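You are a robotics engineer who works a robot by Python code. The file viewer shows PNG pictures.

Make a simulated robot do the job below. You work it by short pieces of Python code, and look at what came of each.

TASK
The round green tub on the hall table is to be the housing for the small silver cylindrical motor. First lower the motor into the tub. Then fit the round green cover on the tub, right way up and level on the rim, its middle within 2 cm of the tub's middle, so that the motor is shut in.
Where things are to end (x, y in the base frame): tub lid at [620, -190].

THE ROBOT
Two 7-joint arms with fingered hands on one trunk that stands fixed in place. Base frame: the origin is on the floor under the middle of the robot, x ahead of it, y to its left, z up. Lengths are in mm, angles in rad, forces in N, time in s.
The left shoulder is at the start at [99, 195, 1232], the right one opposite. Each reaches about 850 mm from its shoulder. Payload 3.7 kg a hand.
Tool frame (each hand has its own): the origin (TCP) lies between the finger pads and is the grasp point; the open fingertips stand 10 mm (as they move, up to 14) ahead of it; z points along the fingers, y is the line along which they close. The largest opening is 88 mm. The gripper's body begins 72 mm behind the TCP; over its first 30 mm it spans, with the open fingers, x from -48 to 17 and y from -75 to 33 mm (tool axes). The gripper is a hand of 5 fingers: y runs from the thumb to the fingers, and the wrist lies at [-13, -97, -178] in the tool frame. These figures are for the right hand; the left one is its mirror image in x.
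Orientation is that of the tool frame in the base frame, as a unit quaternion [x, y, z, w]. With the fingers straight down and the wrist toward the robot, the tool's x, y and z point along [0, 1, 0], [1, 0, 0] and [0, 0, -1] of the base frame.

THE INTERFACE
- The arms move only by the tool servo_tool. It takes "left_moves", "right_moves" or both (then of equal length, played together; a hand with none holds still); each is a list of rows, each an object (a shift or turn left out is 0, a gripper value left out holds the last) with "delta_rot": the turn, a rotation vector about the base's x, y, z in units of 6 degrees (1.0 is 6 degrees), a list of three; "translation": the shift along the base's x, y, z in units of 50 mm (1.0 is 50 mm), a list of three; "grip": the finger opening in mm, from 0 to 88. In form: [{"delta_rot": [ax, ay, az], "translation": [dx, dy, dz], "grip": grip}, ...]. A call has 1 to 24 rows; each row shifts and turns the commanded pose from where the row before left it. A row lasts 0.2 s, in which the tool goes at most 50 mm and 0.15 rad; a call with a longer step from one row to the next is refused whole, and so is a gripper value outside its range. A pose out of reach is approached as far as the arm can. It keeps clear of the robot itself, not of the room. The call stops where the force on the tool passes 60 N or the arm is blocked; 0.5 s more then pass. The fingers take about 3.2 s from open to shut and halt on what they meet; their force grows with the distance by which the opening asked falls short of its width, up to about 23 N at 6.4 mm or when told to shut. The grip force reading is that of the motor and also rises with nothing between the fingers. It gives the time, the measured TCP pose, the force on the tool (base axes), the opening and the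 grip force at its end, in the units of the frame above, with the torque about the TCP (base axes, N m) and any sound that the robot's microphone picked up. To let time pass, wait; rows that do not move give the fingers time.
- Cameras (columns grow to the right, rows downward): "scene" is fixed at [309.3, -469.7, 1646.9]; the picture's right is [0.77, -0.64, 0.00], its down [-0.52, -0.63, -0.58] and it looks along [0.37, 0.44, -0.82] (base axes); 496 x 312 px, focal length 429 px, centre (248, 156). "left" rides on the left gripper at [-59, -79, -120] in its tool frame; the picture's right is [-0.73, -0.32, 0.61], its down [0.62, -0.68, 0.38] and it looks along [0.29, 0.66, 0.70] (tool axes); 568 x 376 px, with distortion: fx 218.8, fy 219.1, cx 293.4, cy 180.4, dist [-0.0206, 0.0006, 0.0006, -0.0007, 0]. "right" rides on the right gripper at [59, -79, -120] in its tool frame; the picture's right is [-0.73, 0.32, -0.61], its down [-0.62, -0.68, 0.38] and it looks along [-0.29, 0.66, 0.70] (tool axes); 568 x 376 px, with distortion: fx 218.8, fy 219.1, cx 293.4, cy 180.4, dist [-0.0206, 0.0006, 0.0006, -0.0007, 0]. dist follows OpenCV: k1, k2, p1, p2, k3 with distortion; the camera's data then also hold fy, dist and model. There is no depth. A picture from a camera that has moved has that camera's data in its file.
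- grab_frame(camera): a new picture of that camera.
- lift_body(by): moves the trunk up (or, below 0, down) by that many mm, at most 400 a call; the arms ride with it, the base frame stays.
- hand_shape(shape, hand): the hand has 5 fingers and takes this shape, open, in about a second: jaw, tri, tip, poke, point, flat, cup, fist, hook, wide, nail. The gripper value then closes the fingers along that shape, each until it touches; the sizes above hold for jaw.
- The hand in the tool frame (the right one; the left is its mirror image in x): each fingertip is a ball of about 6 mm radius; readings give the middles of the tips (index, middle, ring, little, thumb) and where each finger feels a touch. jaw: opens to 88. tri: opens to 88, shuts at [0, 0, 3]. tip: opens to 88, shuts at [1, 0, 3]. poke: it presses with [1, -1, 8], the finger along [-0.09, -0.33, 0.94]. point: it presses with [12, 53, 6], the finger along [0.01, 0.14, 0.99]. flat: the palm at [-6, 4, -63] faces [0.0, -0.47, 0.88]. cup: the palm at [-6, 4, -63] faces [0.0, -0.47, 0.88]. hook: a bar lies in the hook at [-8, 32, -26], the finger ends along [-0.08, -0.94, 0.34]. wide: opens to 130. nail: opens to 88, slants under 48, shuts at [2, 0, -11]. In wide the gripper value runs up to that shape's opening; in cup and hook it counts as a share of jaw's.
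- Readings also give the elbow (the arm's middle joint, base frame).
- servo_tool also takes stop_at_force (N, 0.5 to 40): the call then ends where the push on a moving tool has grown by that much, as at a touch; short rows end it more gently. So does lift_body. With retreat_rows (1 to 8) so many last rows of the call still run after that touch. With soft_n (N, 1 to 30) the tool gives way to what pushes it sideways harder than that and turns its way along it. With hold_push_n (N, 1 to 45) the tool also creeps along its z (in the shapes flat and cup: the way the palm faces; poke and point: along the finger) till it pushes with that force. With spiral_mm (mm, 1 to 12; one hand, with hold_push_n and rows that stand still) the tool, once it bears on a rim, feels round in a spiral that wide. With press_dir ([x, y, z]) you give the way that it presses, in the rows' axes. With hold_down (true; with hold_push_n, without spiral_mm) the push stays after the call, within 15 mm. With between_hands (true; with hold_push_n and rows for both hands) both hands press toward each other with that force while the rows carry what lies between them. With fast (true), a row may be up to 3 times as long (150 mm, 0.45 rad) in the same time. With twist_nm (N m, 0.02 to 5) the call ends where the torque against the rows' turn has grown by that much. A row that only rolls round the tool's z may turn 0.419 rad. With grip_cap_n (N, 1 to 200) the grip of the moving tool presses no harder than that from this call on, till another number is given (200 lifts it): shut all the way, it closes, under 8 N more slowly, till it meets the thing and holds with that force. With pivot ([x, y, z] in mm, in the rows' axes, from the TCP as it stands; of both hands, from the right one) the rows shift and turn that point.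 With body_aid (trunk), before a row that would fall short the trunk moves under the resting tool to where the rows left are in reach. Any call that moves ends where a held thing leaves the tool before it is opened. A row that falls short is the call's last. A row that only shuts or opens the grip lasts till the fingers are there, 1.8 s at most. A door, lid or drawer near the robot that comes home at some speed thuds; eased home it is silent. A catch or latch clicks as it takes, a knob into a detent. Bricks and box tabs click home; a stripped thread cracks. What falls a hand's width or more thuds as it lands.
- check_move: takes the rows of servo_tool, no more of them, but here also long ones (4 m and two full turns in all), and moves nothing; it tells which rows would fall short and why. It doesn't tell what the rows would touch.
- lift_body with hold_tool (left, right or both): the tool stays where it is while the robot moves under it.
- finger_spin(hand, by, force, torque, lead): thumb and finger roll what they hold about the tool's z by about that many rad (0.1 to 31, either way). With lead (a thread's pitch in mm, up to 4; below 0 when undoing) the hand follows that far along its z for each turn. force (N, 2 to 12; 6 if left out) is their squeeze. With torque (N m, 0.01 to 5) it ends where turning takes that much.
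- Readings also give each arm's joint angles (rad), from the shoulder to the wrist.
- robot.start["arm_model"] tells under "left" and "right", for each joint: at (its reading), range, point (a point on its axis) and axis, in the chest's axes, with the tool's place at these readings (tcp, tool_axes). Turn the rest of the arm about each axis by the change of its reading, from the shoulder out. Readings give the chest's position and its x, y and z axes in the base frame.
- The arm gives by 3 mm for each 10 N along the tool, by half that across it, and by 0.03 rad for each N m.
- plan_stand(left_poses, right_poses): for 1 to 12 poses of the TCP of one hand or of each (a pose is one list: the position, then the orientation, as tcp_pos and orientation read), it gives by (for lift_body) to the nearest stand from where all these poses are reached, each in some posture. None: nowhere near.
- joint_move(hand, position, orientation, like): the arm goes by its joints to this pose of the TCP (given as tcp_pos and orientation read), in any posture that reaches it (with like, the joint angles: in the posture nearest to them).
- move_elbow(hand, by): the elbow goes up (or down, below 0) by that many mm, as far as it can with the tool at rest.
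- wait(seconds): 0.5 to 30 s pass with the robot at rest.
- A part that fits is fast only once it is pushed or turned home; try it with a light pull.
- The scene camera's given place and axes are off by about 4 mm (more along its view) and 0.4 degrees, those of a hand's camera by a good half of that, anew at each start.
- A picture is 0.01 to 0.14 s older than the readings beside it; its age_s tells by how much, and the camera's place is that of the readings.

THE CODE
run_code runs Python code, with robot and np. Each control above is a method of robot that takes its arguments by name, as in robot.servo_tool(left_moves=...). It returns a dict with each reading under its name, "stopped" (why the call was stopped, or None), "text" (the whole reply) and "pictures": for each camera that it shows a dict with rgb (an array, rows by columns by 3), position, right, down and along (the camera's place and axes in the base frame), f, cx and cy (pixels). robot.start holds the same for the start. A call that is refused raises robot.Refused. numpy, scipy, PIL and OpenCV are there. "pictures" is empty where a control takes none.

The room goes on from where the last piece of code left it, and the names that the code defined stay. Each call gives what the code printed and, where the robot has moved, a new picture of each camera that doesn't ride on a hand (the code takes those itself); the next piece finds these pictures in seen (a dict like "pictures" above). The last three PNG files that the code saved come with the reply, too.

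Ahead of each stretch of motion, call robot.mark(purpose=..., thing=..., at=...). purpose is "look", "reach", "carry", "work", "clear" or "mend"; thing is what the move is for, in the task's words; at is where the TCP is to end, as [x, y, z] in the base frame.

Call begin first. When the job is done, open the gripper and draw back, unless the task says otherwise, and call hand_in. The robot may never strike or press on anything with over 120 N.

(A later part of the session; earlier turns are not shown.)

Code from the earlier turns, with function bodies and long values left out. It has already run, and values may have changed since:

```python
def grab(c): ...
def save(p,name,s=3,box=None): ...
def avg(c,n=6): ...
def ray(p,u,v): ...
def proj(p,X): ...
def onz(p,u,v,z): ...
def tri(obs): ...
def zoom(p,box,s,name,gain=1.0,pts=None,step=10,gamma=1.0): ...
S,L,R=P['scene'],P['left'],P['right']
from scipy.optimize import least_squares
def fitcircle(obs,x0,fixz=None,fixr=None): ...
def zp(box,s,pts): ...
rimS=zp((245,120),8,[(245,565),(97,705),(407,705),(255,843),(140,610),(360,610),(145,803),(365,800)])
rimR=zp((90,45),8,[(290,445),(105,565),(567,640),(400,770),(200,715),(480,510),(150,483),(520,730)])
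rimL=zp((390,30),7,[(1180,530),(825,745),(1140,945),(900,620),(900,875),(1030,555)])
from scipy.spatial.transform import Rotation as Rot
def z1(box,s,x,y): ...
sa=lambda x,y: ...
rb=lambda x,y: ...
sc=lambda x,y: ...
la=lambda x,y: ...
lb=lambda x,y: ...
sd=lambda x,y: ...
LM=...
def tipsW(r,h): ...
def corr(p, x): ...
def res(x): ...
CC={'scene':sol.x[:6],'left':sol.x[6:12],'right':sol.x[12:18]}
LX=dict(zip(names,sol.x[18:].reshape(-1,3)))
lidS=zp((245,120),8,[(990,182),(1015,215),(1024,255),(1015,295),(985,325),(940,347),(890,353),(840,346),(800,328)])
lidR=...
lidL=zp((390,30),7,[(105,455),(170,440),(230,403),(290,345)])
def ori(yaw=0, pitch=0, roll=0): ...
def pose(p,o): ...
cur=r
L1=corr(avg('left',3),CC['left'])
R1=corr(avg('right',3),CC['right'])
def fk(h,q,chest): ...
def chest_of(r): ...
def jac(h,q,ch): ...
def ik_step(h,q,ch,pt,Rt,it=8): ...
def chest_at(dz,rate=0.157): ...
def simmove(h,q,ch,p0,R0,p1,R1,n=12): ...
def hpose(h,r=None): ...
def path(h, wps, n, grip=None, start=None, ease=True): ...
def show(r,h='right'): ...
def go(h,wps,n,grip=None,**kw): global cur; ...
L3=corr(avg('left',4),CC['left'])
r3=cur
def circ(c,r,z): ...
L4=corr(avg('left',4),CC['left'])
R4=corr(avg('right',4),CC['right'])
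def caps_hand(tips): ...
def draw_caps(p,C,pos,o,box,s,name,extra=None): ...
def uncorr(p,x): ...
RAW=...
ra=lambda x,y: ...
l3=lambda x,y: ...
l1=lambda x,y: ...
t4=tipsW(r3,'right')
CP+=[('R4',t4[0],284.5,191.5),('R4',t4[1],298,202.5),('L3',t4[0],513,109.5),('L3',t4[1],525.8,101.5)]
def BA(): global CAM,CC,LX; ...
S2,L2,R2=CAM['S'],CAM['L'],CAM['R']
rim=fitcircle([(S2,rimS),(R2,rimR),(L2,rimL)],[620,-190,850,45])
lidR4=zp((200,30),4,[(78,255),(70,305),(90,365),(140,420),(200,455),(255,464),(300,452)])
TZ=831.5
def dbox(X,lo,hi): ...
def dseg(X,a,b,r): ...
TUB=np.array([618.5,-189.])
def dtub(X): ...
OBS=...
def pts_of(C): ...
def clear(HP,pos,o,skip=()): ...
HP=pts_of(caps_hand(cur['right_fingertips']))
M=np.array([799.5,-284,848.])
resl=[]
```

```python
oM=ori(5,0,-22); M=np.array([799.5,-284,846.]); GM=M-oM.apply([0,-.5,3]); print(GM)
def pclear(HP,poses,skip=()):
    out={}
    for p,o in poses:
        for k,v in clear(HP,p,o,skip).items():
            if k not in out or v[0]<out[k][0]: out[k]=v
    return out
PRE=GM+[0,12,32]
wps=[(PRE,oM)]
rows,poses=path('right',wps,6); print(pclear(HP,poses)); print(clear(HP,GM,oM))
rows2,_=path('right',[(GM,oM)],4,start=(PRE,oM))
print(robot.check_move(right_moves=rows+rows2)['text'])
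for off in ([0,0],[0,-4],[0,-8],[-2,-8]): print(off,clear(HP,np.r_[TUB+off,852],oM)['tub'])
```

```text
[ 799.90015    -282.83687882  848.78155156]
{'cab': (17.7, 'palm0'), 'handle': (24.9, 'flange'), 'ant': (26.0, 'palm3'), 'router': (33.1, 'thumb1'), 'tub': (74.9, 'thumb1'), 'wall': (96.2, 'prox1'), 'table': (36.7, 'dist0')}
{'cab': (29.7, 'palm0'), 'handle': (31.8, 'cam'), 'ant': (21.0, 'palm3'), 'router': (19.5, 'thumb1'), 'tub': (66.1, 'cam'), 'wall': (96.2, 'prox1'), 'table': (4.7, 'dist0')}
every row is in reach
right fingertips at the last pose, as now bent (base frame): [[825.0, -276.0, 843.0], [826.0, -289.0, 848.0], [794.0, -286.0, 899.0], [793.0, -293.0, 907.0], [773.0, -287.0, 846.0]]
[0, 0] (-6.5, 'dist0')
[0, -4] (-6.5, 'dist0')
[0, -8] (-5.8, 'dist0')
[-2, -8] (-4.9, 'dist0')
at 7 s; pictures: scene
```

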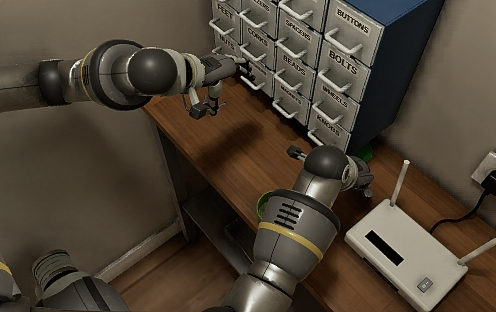

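```python
R4c=CAM['R4'];L4c=CAM['L3']; pos,o=hpose('right')
for nm,a,b in [('pip',(313,158),(495,89)),('dip',(294,175),(501.5,102)),('tip',(284.5,191.5),(513,109.5)),('mcp',(352,146),(498,66))]:
    X,e=tri([(R4c,)+a,(L4c,)+b]); print(nm,o.inv().apply(X-pos).round(1),e)
def onplane(p,u,v,x=0):
    oo,d=ray(p,u,v); oo=o.inv().apply(oo-pos); d=o.inv().apply(d); return (oo+d*(x-oo[0])/d[0]).round(1)
print('thumb',[onplane(R4c,u,v) for u,v in [(263,257),(271,264),(283,266),(308,257),(335,225),(360,205)]])
zoom(R4,(245,130,385,290),7,'a.png',1.6,gamma=.5)
zoom(L4,(475,40,568,140),10,'b.png',1.6,gamma=.5)
def tips_tri(g):
    return [[7.2,g/2+6,3.8],[-6.7,g/2+6,4],[-20.8,-6.1,-46],[-29.5,-7.4,-50.9],[0,-g/2-7.4,2.3]]
for roll in (-22,-15,0):
  for zt in (850,853):
    for g in (18,24):
        hp=pts_of(caps_hand(tips_tri(g))); oo=ori(0,0,roll)
        b=max((clear(hp,np.r_[TUB+[dx,dy],zt]-oo.apply([0,0,3]),oo,('cab','handle','ant','router','wall','table'))['tub'],dx,dy) for dx in range(-8,5) for dy in range(-12,5,2))
        print(roll,zt,g,b)
```

```text
pip [ 12.7  35.9 -30.8] [0.6, 0.6]
dip [ 12.2  31.5 -11.3] [1.2, 1.2]
tip [10.5 19.7 -3.3] [0.9, 0.9]
mcp [  7.9  29.6 -61.3] [0.0, 0.0]
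thumb [array([  0. , -26.6,   6.4]), array([  0. , -33.2,  -7.9]), array([  0. , -36.1, -21.6]), array([  0. , -33.9, -40.5]), array([  0. , -19.4, -53.7]), array([  0. , -12.3, -67.1])]
-22 850 18 ((0.5, 'thumb1'), -6, -10)
-22 850 24 ((-1.0, 'prox0'), -5, -12)
-22 853 18 ((2.2, 'prox0'), -5, -12)
-22 853 24 ((0.9, 'prox0'), -4, -12)
-15 850 18 ((1.6, 'thumb1'), -5, -10)
-15 850 24 ((0.4, 'thumb1'), -4, -12)
-15 853 18 ((3.4, 'thumb1'), -4, -10)
-15 853 24 ((1.9, 'dist1'), -3, -10)
0 850 18 ((3.0, 'prox0'), -4, 2)
0 850 24 ((1.3, 'thumb1'), -4, 0)
0 853 18 ((4.4, 'dist1'), -3, 0)
0 853 24 ((2.4, 'dist1'), -3, 0)
at 7 s; pictures: a.png, b.png
```

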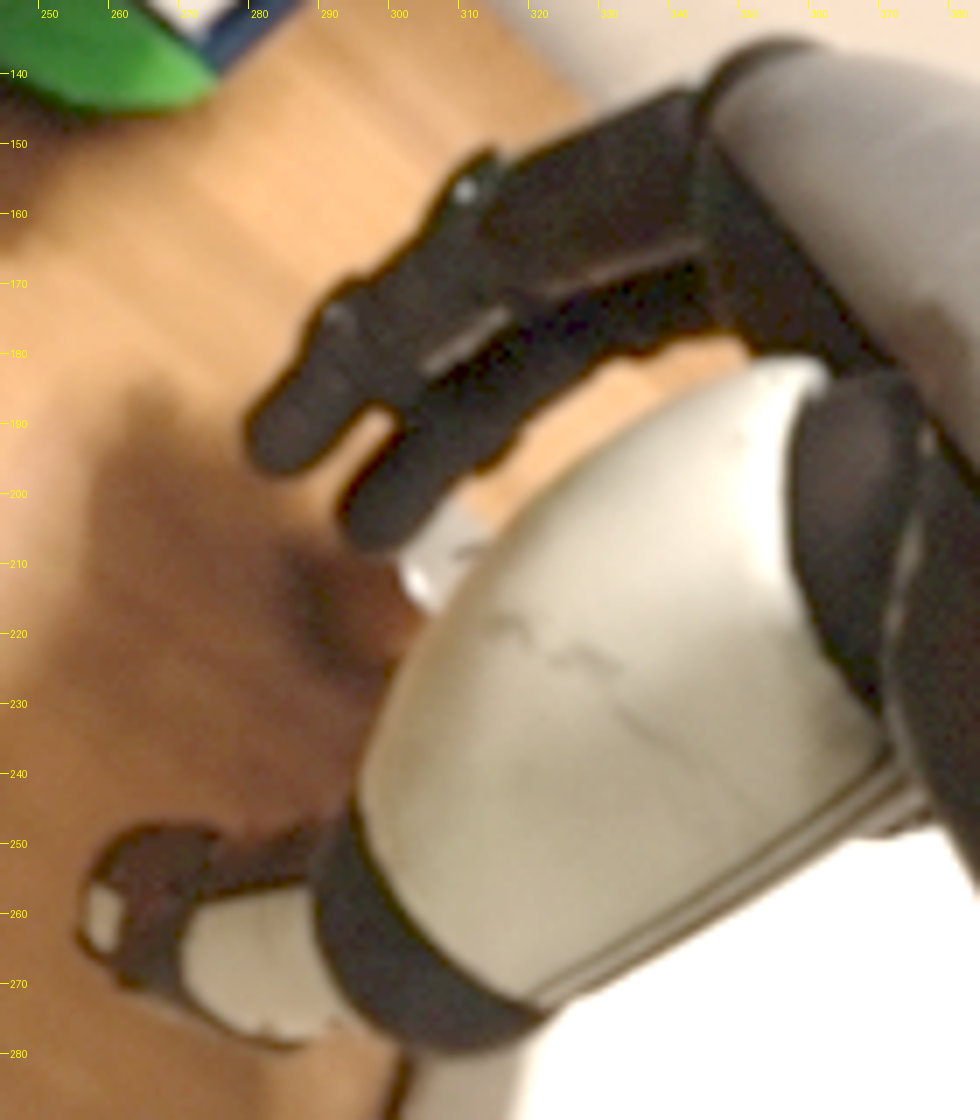

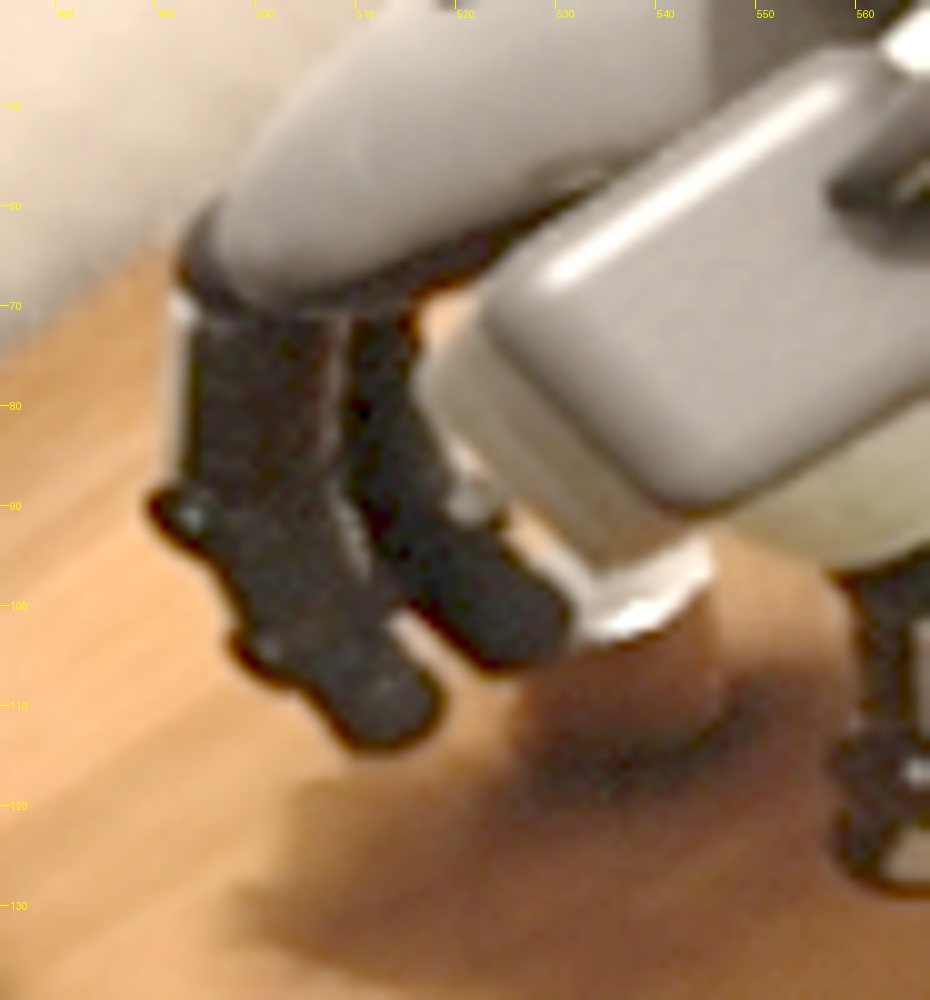

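```python
oM=ori(8,0,-17); M=np.array([799.5,-284,848.5]); GM=M-oM.apply([0,-.5,3]); PRE=GM+[0,8,30]
rows,poses=path('right',[(PRE,oM)],5); print(pclear(HP,poses)); print(clear(HP,GM,oM))
robot.mark(purpose='reach',thing='small silver cylindrical motor',at=[float(v) for v in GM.round()])
go('right',[(PRE,oM)],5)
def pic(c,n=4): return corr(avg(c,n),CC[c])
R5=pic('right');L5=pic('left');S5=pic('scene'); r5=cur
zoom(R5,(200,130,400,330),5,'a.png',1.3,gamma=.65,pts=list(proj(R5,circ(M,10,855)))+list(proj(R5,tipsW(cur,'right'))))
zoom(L5,(460,0,568,150),7,'b.png',1.3,gamma=.65,pts=list(proj(L5,circ(M,10,855)))+list(proj(L5,tipsW(cur,'right'))))
zoom(S5,(290,120,425,240),7,'c.png',1.2,gamma=.75)
```

```text
{'cab': (21.0, 'palm0'), 'handle': (42.7, 'flange'), 'ant': (19.0, 'palm3'), 'router': (28.0, 'thumb1'), 'tub': (77.0, 'thumb1'), 'wall': (96.3, 'prox1'), 'table': (37.7, 'dist0')}
{'cab': (34.5, 'palm0'), 'handle': (40.0, 'cam'), 'ant': (14.8, 'palm3'), 'router': (18.0, 'thumb1'), 'tub': (74.5, 'cam'), 'wall': (96.3, 'prox1'), 'table': (7.7, 'dist0')}
time: 8.2
right_tcp_pos: [800.1, -274.6, 880.4]
right_orientation: [0.648, 0.747, -0.097, 0.113]
right_wrist_force: [0.5, 0.3, 0.0]
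right_wrist_torque: [-0.02, 0.05, -0.02]
right_finger_gap: 39.6
right_gripper_force: 0.0
right_shape: tri
right_fingertips: [[7.2, 25.9, 3.7], [-6.7, 25.7, 4.0], [-20.8, -6.1, -46.0], [-29.5, -7.4, -50.9], [-0.1, -27.3, 1.8]]
right_joint angles: [1.255, 0.426, -0.82, 0.916, 0.499, -1.014, 0.141]
right_elbow: [396.5, -311.8, 1055.1]
right joints allow a turn about the tool's z of: [1.047, -0.698]
trunk travel left (down, up): [-224.0, 191.0]
chest position: [99.8, 0.6, 1209.2]
chest axes: [[0.9728, 0.0, -0.2318], [0.0, 1.0, -0.0001], [0.2318, 0.0001, 0.9728]]
stops so far: 1
at 8 s; pictures: scene, a.png, b.png, c.png
```

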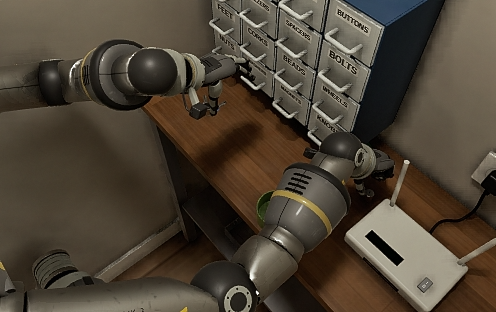

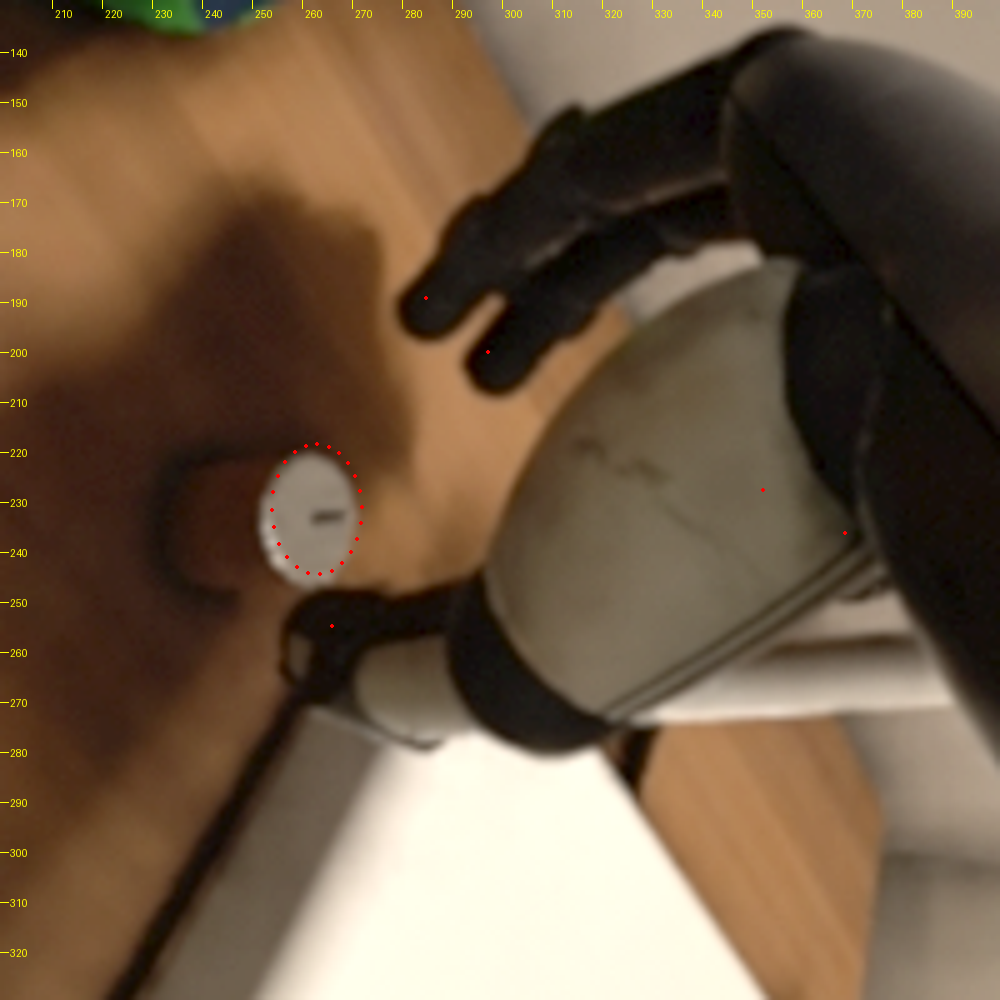

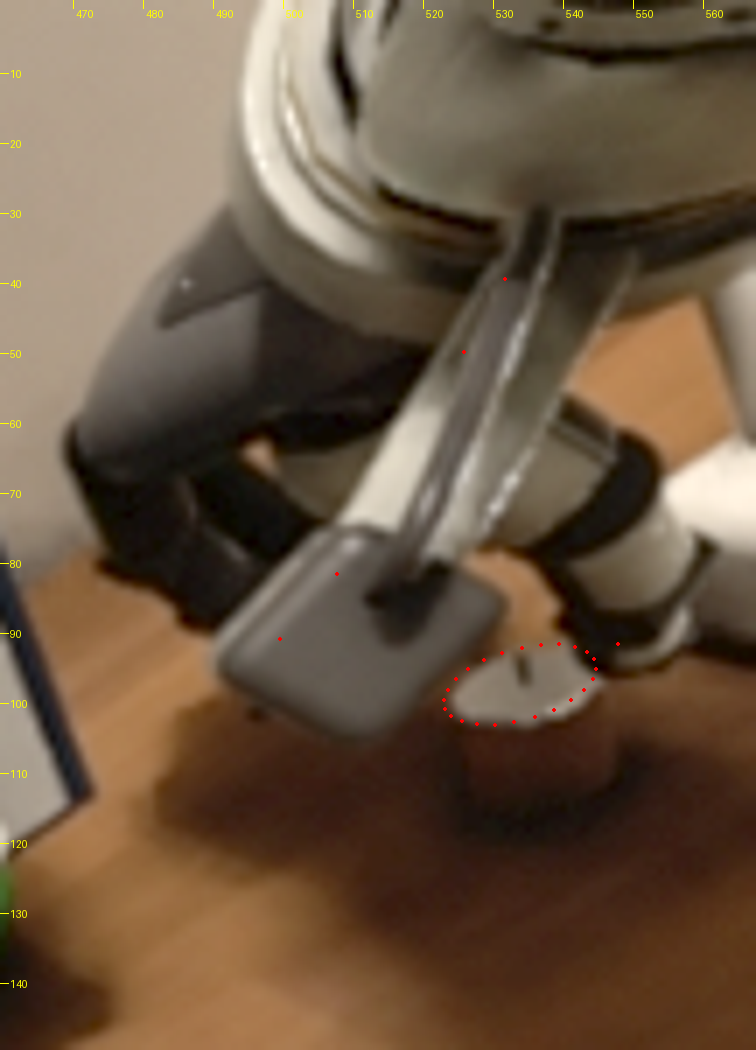

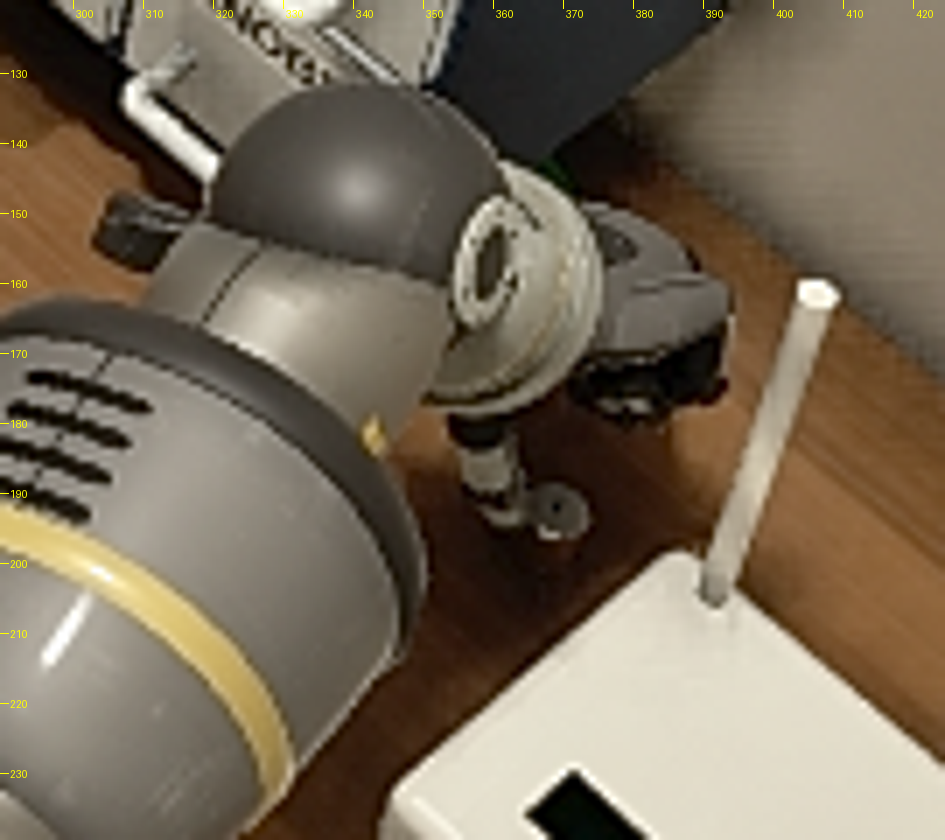

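```python
print(onz(R5,261.3,233.3,855),onz(R5,261.3,233.3,854))
M=np.array([798.6,-284,848.]); GM=M-oM.apply([0,-.5,3])
go('right',[(GM,oM)],4,32)
cur=robot.servo_tool(right_moves=[{'grip':0},{},{}],grip_cap_n=9); show(cur)
R6=pic('right');L6=pic('left')
zoom(R6,(200,130,400,330),5,'a.png',1.3,gamma=.65,pts=list(proj(R6,circ(M,10,854.5))))
zoom(L6,(460,20,568,170),6,'b.png',1.3,gamma=.65)
zoom(R6,(140,40,320,180),6,'c.png',1.5,gamma=.55)
```

```text
[ 796.86154323 -283.55855919  855.        ] [ 797.57595214 -284.25218798  854.        ]
time: 9.4
right_tcp_pos: [797.9, -284.4, 851.6]
right_orientation: [0.648, 0.747, -0.096, 0.113]
right_wrist_force: [1.0, 0.6, 0.2]
right_wrist_torque: [0.03, 0.01, -0.02]
right_finger_gap: 30.4
right_gripper_force: 0.0
right_shape: tri
right_fingertips: [[7.5, 21.4, 4.2], [-7.5, 21.7, 3.2], [-20.5, -6.1, -47.4], [-31.3, -6.6, -52.4], [-0.1, -23.7, 2.8]]
right_joint angles: [1.225, 0.415, -0.819, 0.852, 0.494, -0.935, 0.126]
right_elbow: [397.0, -310.0, 1052.0]
right joints allow a turn about the tool's z of: [1.047, -0.524]
trunk travel left (down, up): [-224.0, 191.0]
chest position: [99.7, 0.5, 1209.2]
chest axes: [[0.9728, 0.0, -0.2317], [0.0, 1.0, 0.0], [0.2317, 0.0, 0.9728]]
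stops so far: 1
time: 11.5
right_tcp_pos: [797.9, -284.3, 851.8]
right_orientation: [0.648, 0.747, -0.096, 0.113]
right_wrist_force: [-0.4, 0.7, 0.6]
right_mean force: [0.16, 0.15, 0.31]
right_wrist_torque: [0.02, 0.03, 0.04]
right_finger_gap: 11.7
right_gripper_force: 7.1
right_shape: tri
right_fingertips: [[7.9, 10.4, 4.2], [-7.4, 10.8, 3.8], [-20.9, -6.3, -51.8], [-30.6, -7.0, -57.3], [-0.4, -15.5, 3.5]]
right_touch: [[7.5, 7.5, 3.7], [-4.7, 8.1, 2.7], -, -, [-1.5, -11.2, 2.6]]
right_joint angles: [1.227, 0.415, -0.819, 0.853, 0.494, -0.935, 0.127]
right_elbow: [397.0, -310.0, 1052.0]
right joints allow a turn about the tool's z of: [1.047, -0.524]
trunk travel left (down, up): [-224.0, 191.0]
chest position: [99.7, 0.5, 1209.2]
chest axes: [[0.9728, 0.0, -0.2317], [0.0, 1.0, 0.0], [0.2317, 0.0, 0.9728]]
stops so far: 1
at 12 s; pictures: scene, a.png, b.png, c.png
```

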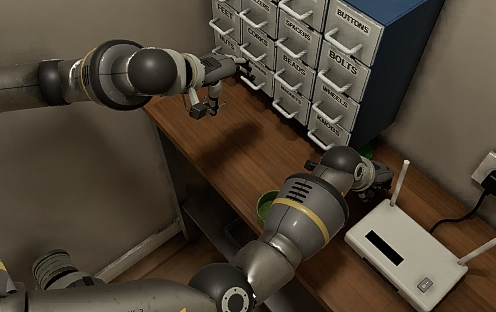

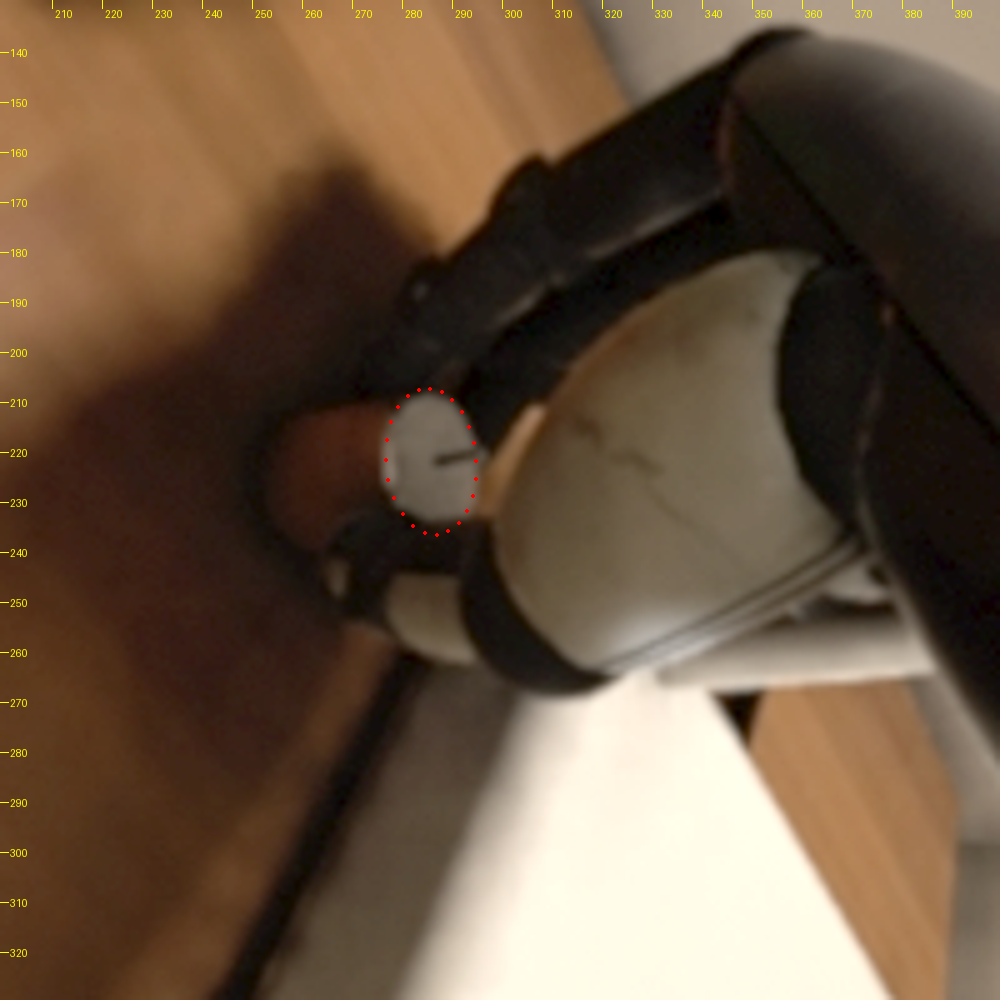

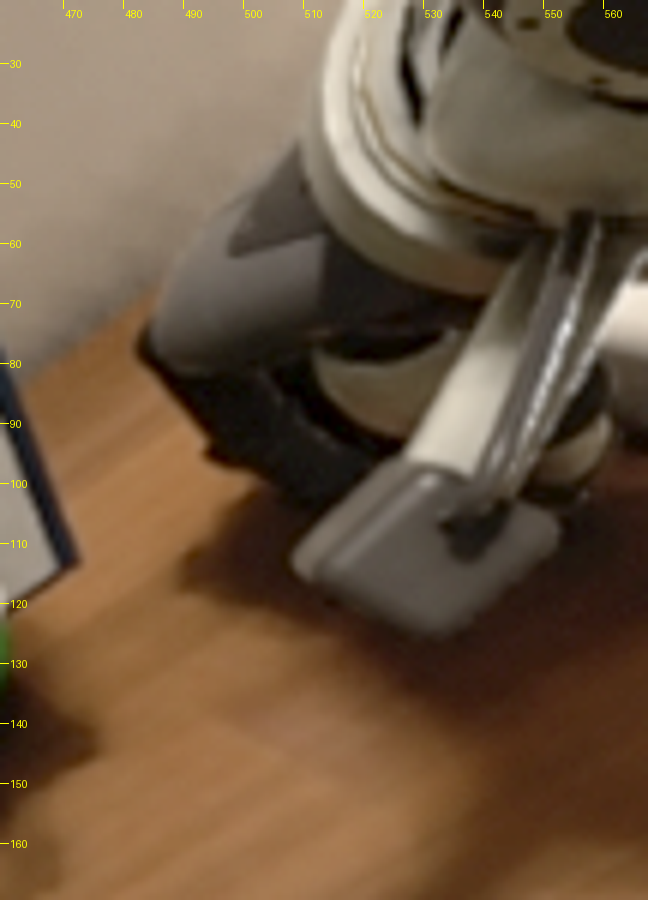

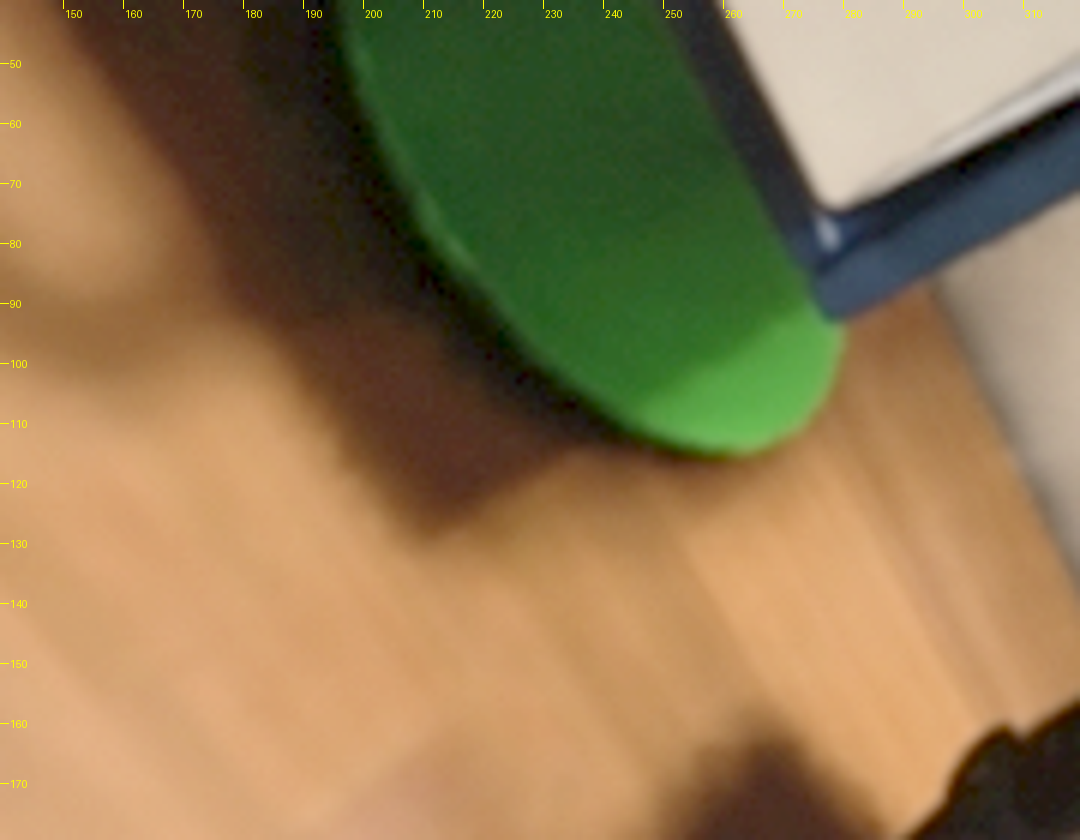

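```python
R6=pic('right',10); r6=cur
zoom(R6,(170,0,310,135),8,'a.png',1.8,gamma=.5,pts=list(proj(R6,circ([873.2,-179.9],42,834.5)))+list(proj(R6,[[873.2,-179.9,834.5]])))
zoom(R6,(0,0,568,376),2,'b.png',1.3,gamma=.65,step=20)
zoom(R6,(170,0,310,135),8,'c.png',2.6,gamma=.5)
```

```text
at 12 s; pictures: a.png, b.png, c.png
```

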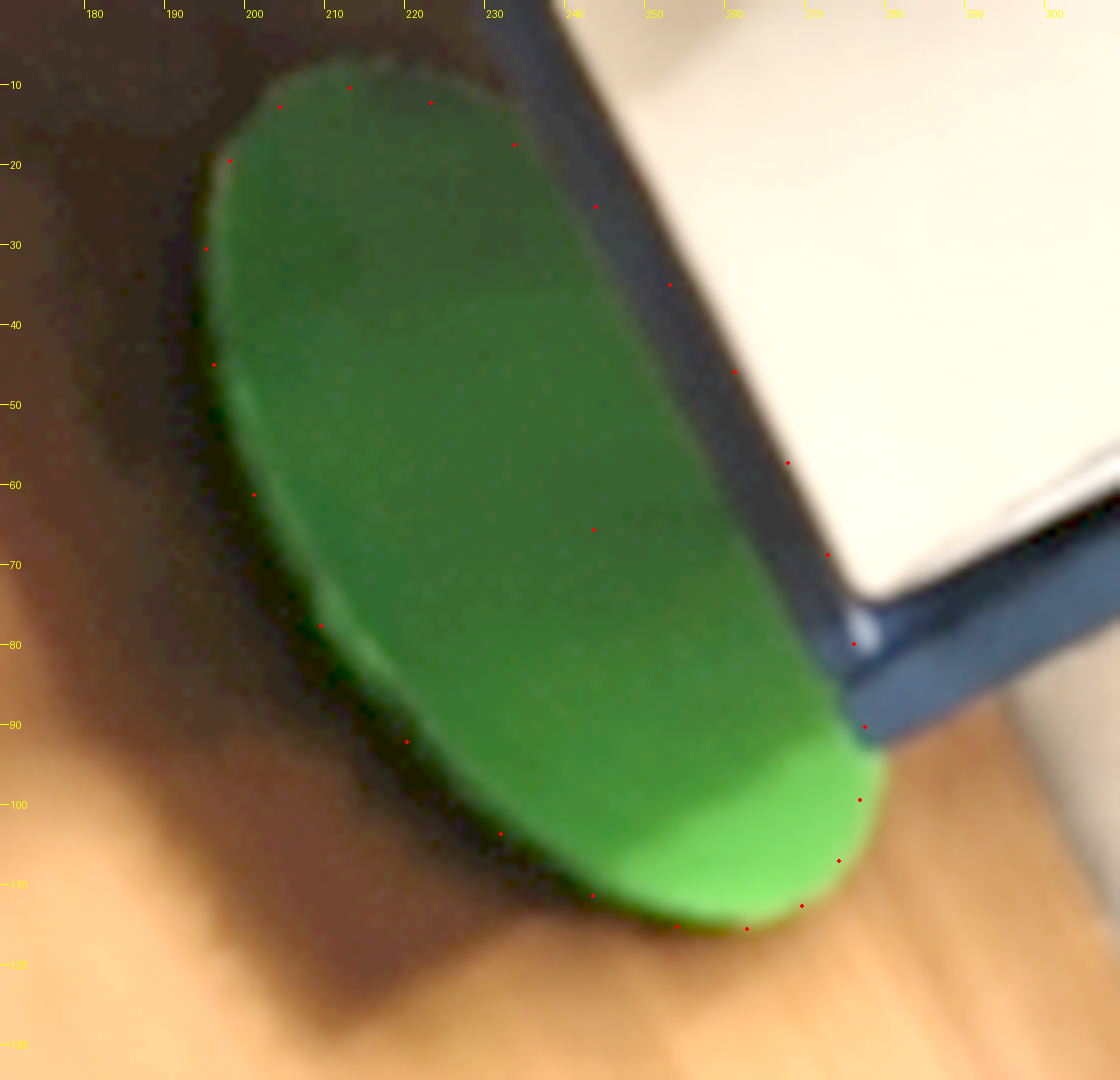

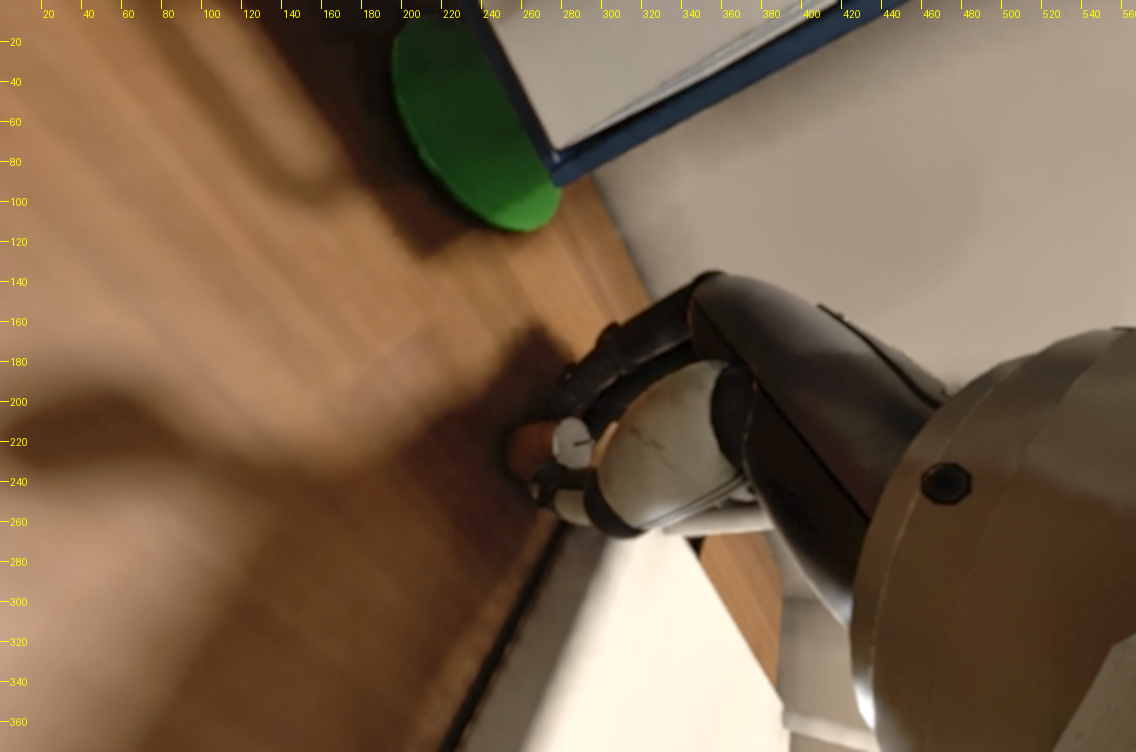

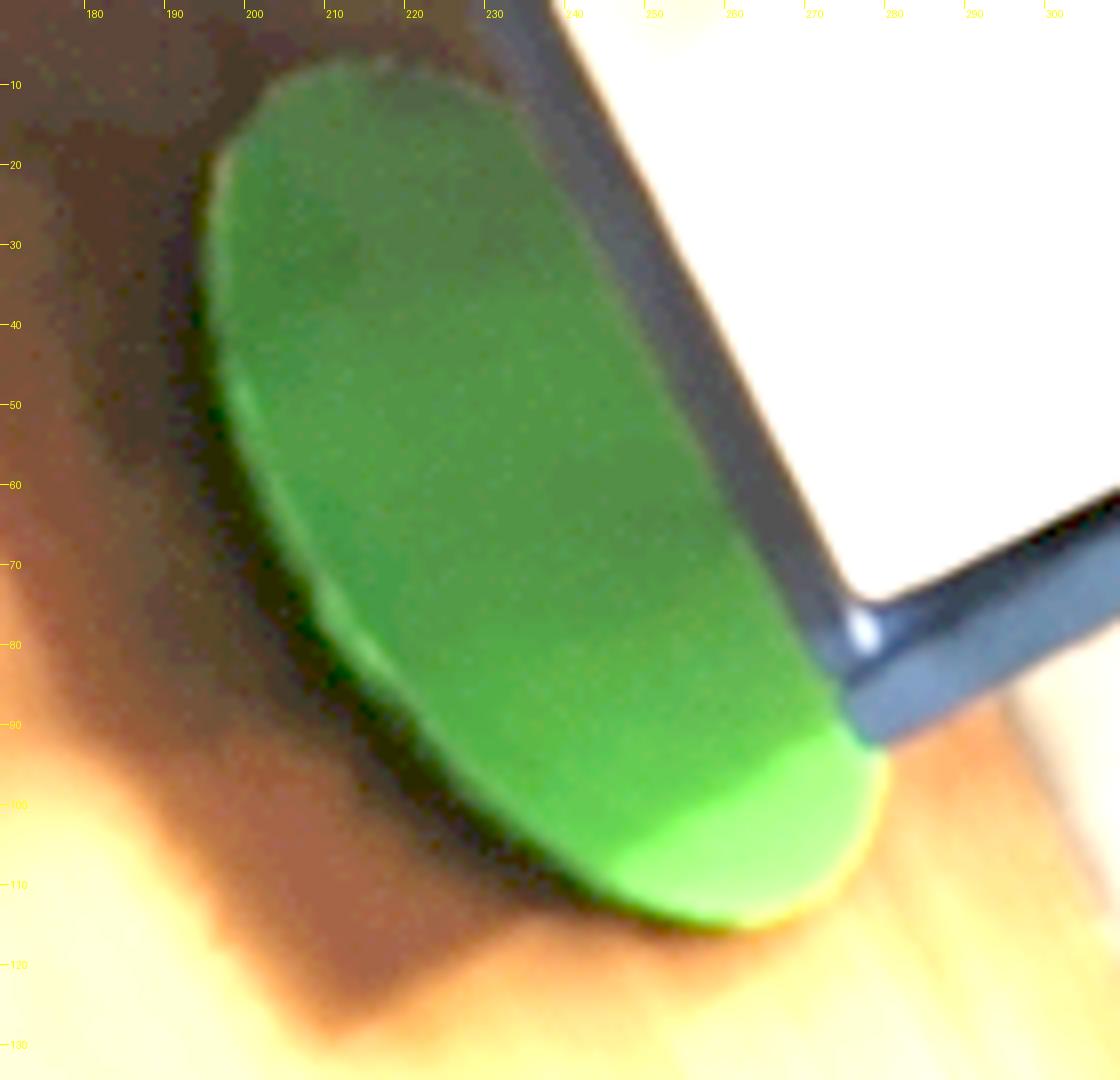

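```python
HPm=pts_of(caps_hand(cur['right_fingertips'])); oM=hpose('right')[1]
hp=pts_of(caps_hand(tips_tri(21)))
b=sorted([(clear(hp,np.r_[TUB+[dx,dy],854.5],oM,('cab','handle','ant','router','wall','table'))['tub'],dx,dy) for dx in range(-8,5) for dy in range(-12,5,2)])[-5:];print(b)
PT=np.r_[TUB+[-2,-7],855]
wps=[([785,-273,885],oM),([700,-230,912],oM),(np.r_[PT[:2]+[14,-5],906],oM),(np.r_[PT[:2],893],oM)]
rows,poses=path('right',wps,12); print(pclear(HPm,poses)); print(np.array([p for p,o in poses]).round())
robot.mark(purpose='carry',thing='small silver cylindrical motor',at=[float(v) for v in PT.round()])
go('right',wps,12)
R7=pic('right',8);S7=pic('scene');L7=pic('left'); r7=cur
zoom(R7,(170,130,400,340),5,'a.png',1.2,gamma=.7,pts=list(proj(R7,circ(TUB,39.5,870.3))))
zoom(R7,(0,0,568,376),2,'b.png',1.3,gamma=.65,step=20)
```

```text
[((1.2, 'thumb1'), -4, -8), ((1.3, 'prox0'), -3, -8), ((1.4, 'prox0'), -4, -6), ((1.5, 'prox0'), -2, -12), ((1.7, 'thumb1'), -3, -10)]
{'cab': (13.6, 'palm0'), 'handle': (27.9, 'prox0'), 'ant': (14.5, 'palm3'), 'router': (18.2, 'dist1'), 'tub': (18.7, 'thumb1'), 'wall': (110.3, 'palm1'), 'table': (17.4, 'dist0')}
[[ 796. -282.  862.]
 [ 791. -278.  876.]
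 [ 783. -271.  887.]
 [ 767. -262.  897.]
 [ 745. -251.  905.]
 [ 719. -239.  911.]
 [ 695. -228.  912.]
 [ 671. -217.  911.]
 [ 650. -209.  909.]
 [ 634. -202.  907.]
 [ 623. -198.  901.]
 [ 617. -196.  893.]]
time: 14.3
right_tcp_pos: [616.6, -196.9, 893.3]
right_orientation: [0.649, 0.746, -0.097, 0.114]
right_wrist_force: [-0.2, -0.1, 0.0]
right_wrist_torque: [-0.01, -0.03, 0.0]
right_finger_gap: 11.6
right_gripper_force: 9.2
right_shape: tri
right_fingertips: [[7.2, 11.2, 4.0], [-8.6, 10.9, 2.5], [-22.0, -4.5, -55.5], [-30.3, -4.7, -58.8], [0.2, -15.4, 2.8]]
right_touch: [[6.0, 7.8, 3.4], [-5.0, 8.1, 2.1], -, -, [0.7, -9.3, 2.4]]
right_joint angles: [0.929, 0.695, -0.857, 1.908, 0.349, -1.482, 0.607]
right_elbow: [309.1, -390.8, 1009.2]
right joints allow a turn about the tool's z of: [1.396, -3.665]
trunk travel left (down, up): [-224.0, 191.0]
chest position: [99.8, 0.5, 1209.1]
chest axes: [[0.9727, 0.0, -0.2321], [0.0, 1.0, 0.0], [0.2321, 0.0, 0.9727]]
stops so far: 1
at 14 s; pictures: scene, a.png, b.png
```

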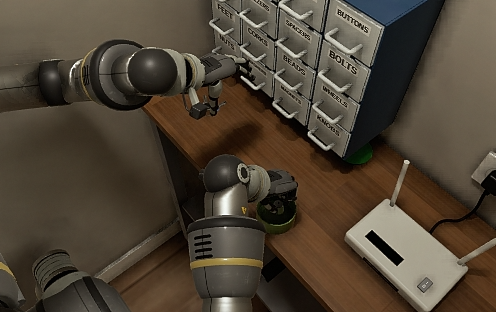

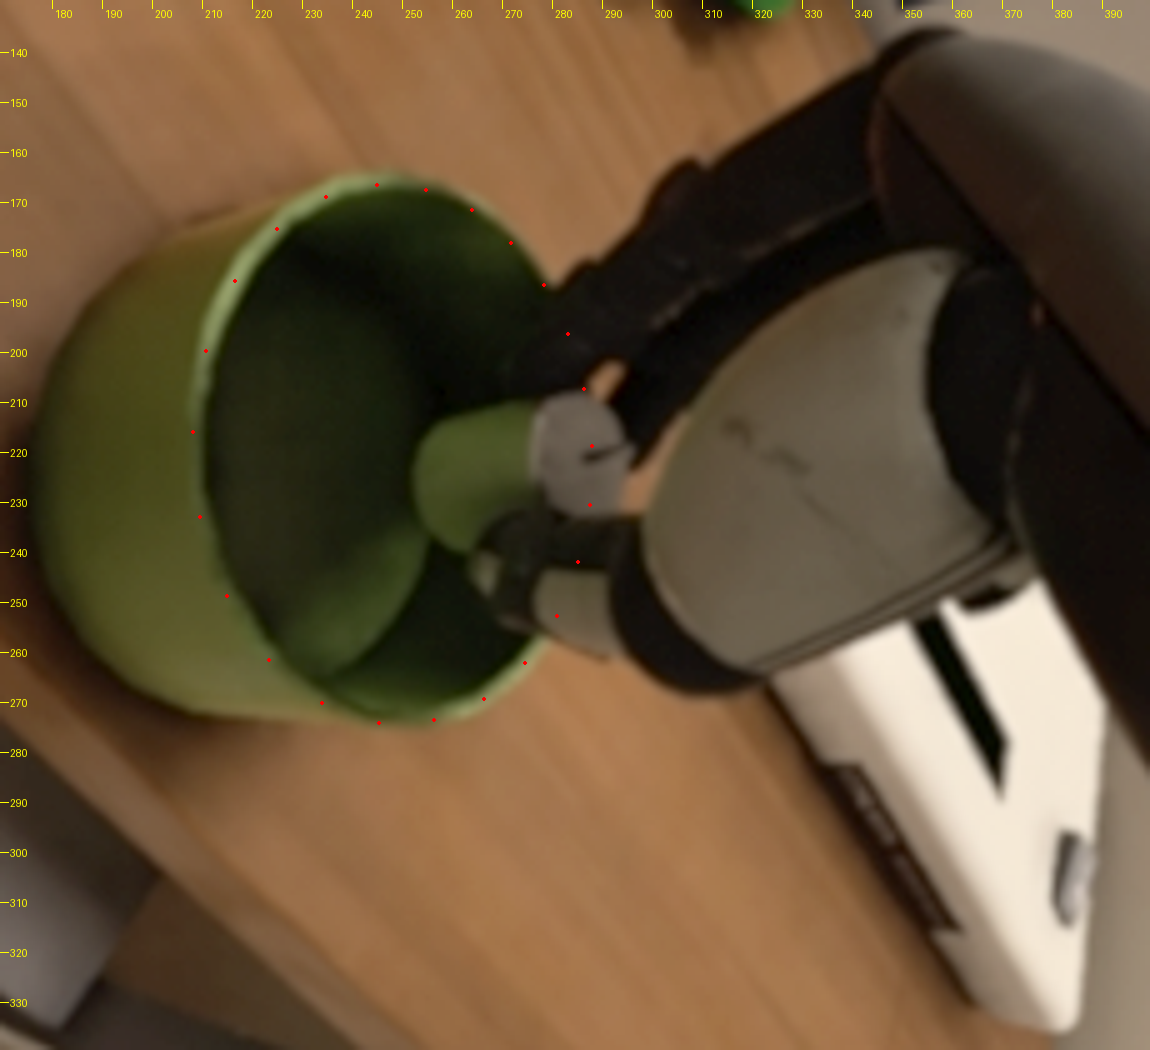

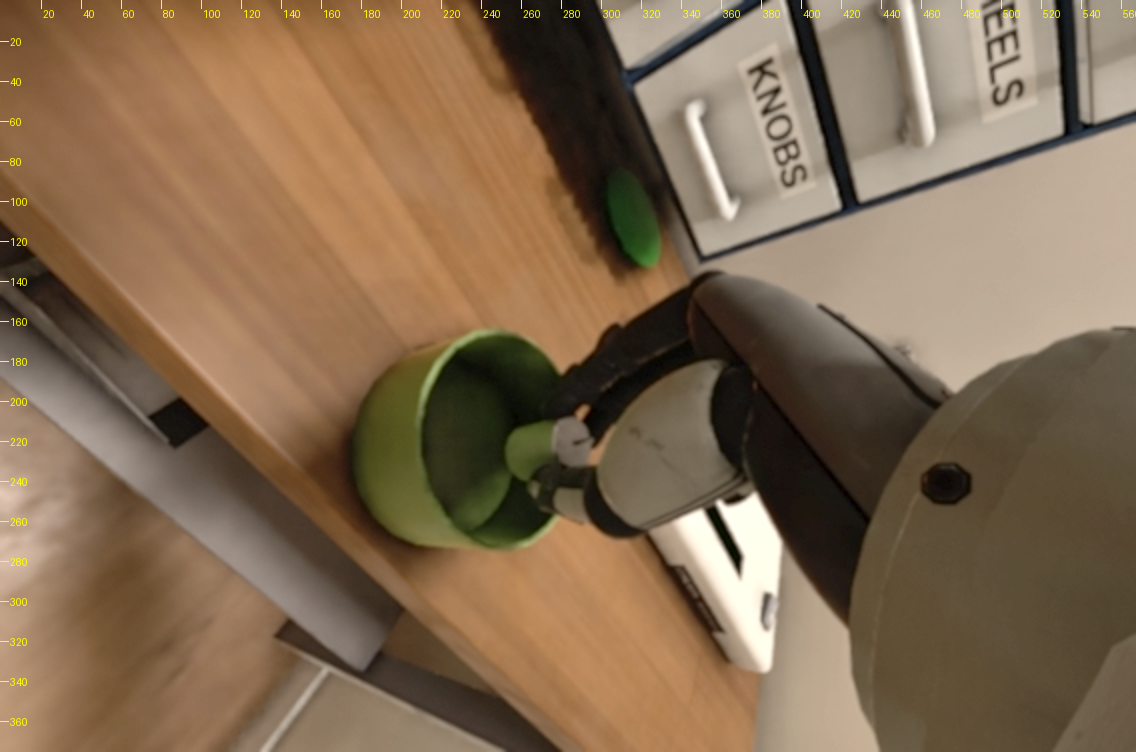

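```python
p,_=hpose('right'); d=np.array([616.3,-196.3,0])-[p[0],p[1],0]
rows=[{'translation':[d[0]/50,d[1]/50,-10/50]}]+[{'translation':[0,0,-z/50]} for z in (12,9,4,2.5,1.5,1.5,1)]
cur=robot.servo_tool(right_moves=rows,stop_at_force=3); show(cur)
R8=pic('right',10);S8=pic('scene'); r8=cur
zoom(R8,(190,110,400,320),5,'a.png',1.3,gamma=.6,pts=list(proj(R8,circ(TUB,39.5,870.3))))
c=proj(R8,[874,-180,836])[0].astype(int)
zoom(R8,(c[0]-35,c[1]-38,c[0]+35,c[1]+38),13,'b.png',1.9,gamma=.5)
zoom(S8,(235,160,315,245),10,'c.png',1.3,gamma=.65)
```

```text
time: 17.0
right_tcp_pos: [618.0, -194.9, 854.9]
right_orientation: [0.649, 0.747, -0.097, 0.113]
right_wrist_force: [0.1, -0.5, 0.9]
right_wrist_torque: [0.02, 0.0, 0.01]
right_finger_gap: 11.0
right_gripper_force: 9.2
right_shape: tri
right_fingertips: [[7.2, 11.2, 4.0], [-6.6, 10.7, 3.5], [-22.0, -4.5, -55.5], [-30.3, -4.7, -58.8], [-1.2, -15.2, 2.2]]
right_touch: [[6.0, 8.1, 4.5], [-4.6, 6.6, 3.7], -, -, [-0.8, -10.9, 3.4]]
right_joint angles: [0.873, 0.679, -0.88, 1.85, 0.29, -1.4, 0.623]
right_elbow: [297.2, -385.3, 994.5]
right joints allow a turn about the tool's z of: [1.571, -3.491]
trunk travel left (down, up): [-224.0, 191.0]
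chest position: [99.7, 0.5, 1209.1]
chest axes: [[0.9727, 0.0, -0.232], [0.0, 1.0, 0.0], [0.232, 0.0, 0.9727]]
stops so far: 1
stopped in row 8 (right hand): the force on the tool changed by as much as was asked; the commanded pose now lies on the row's line, as far along as the tool got
at 17 s; pictures: scene, a.png, b.png, c.png
```

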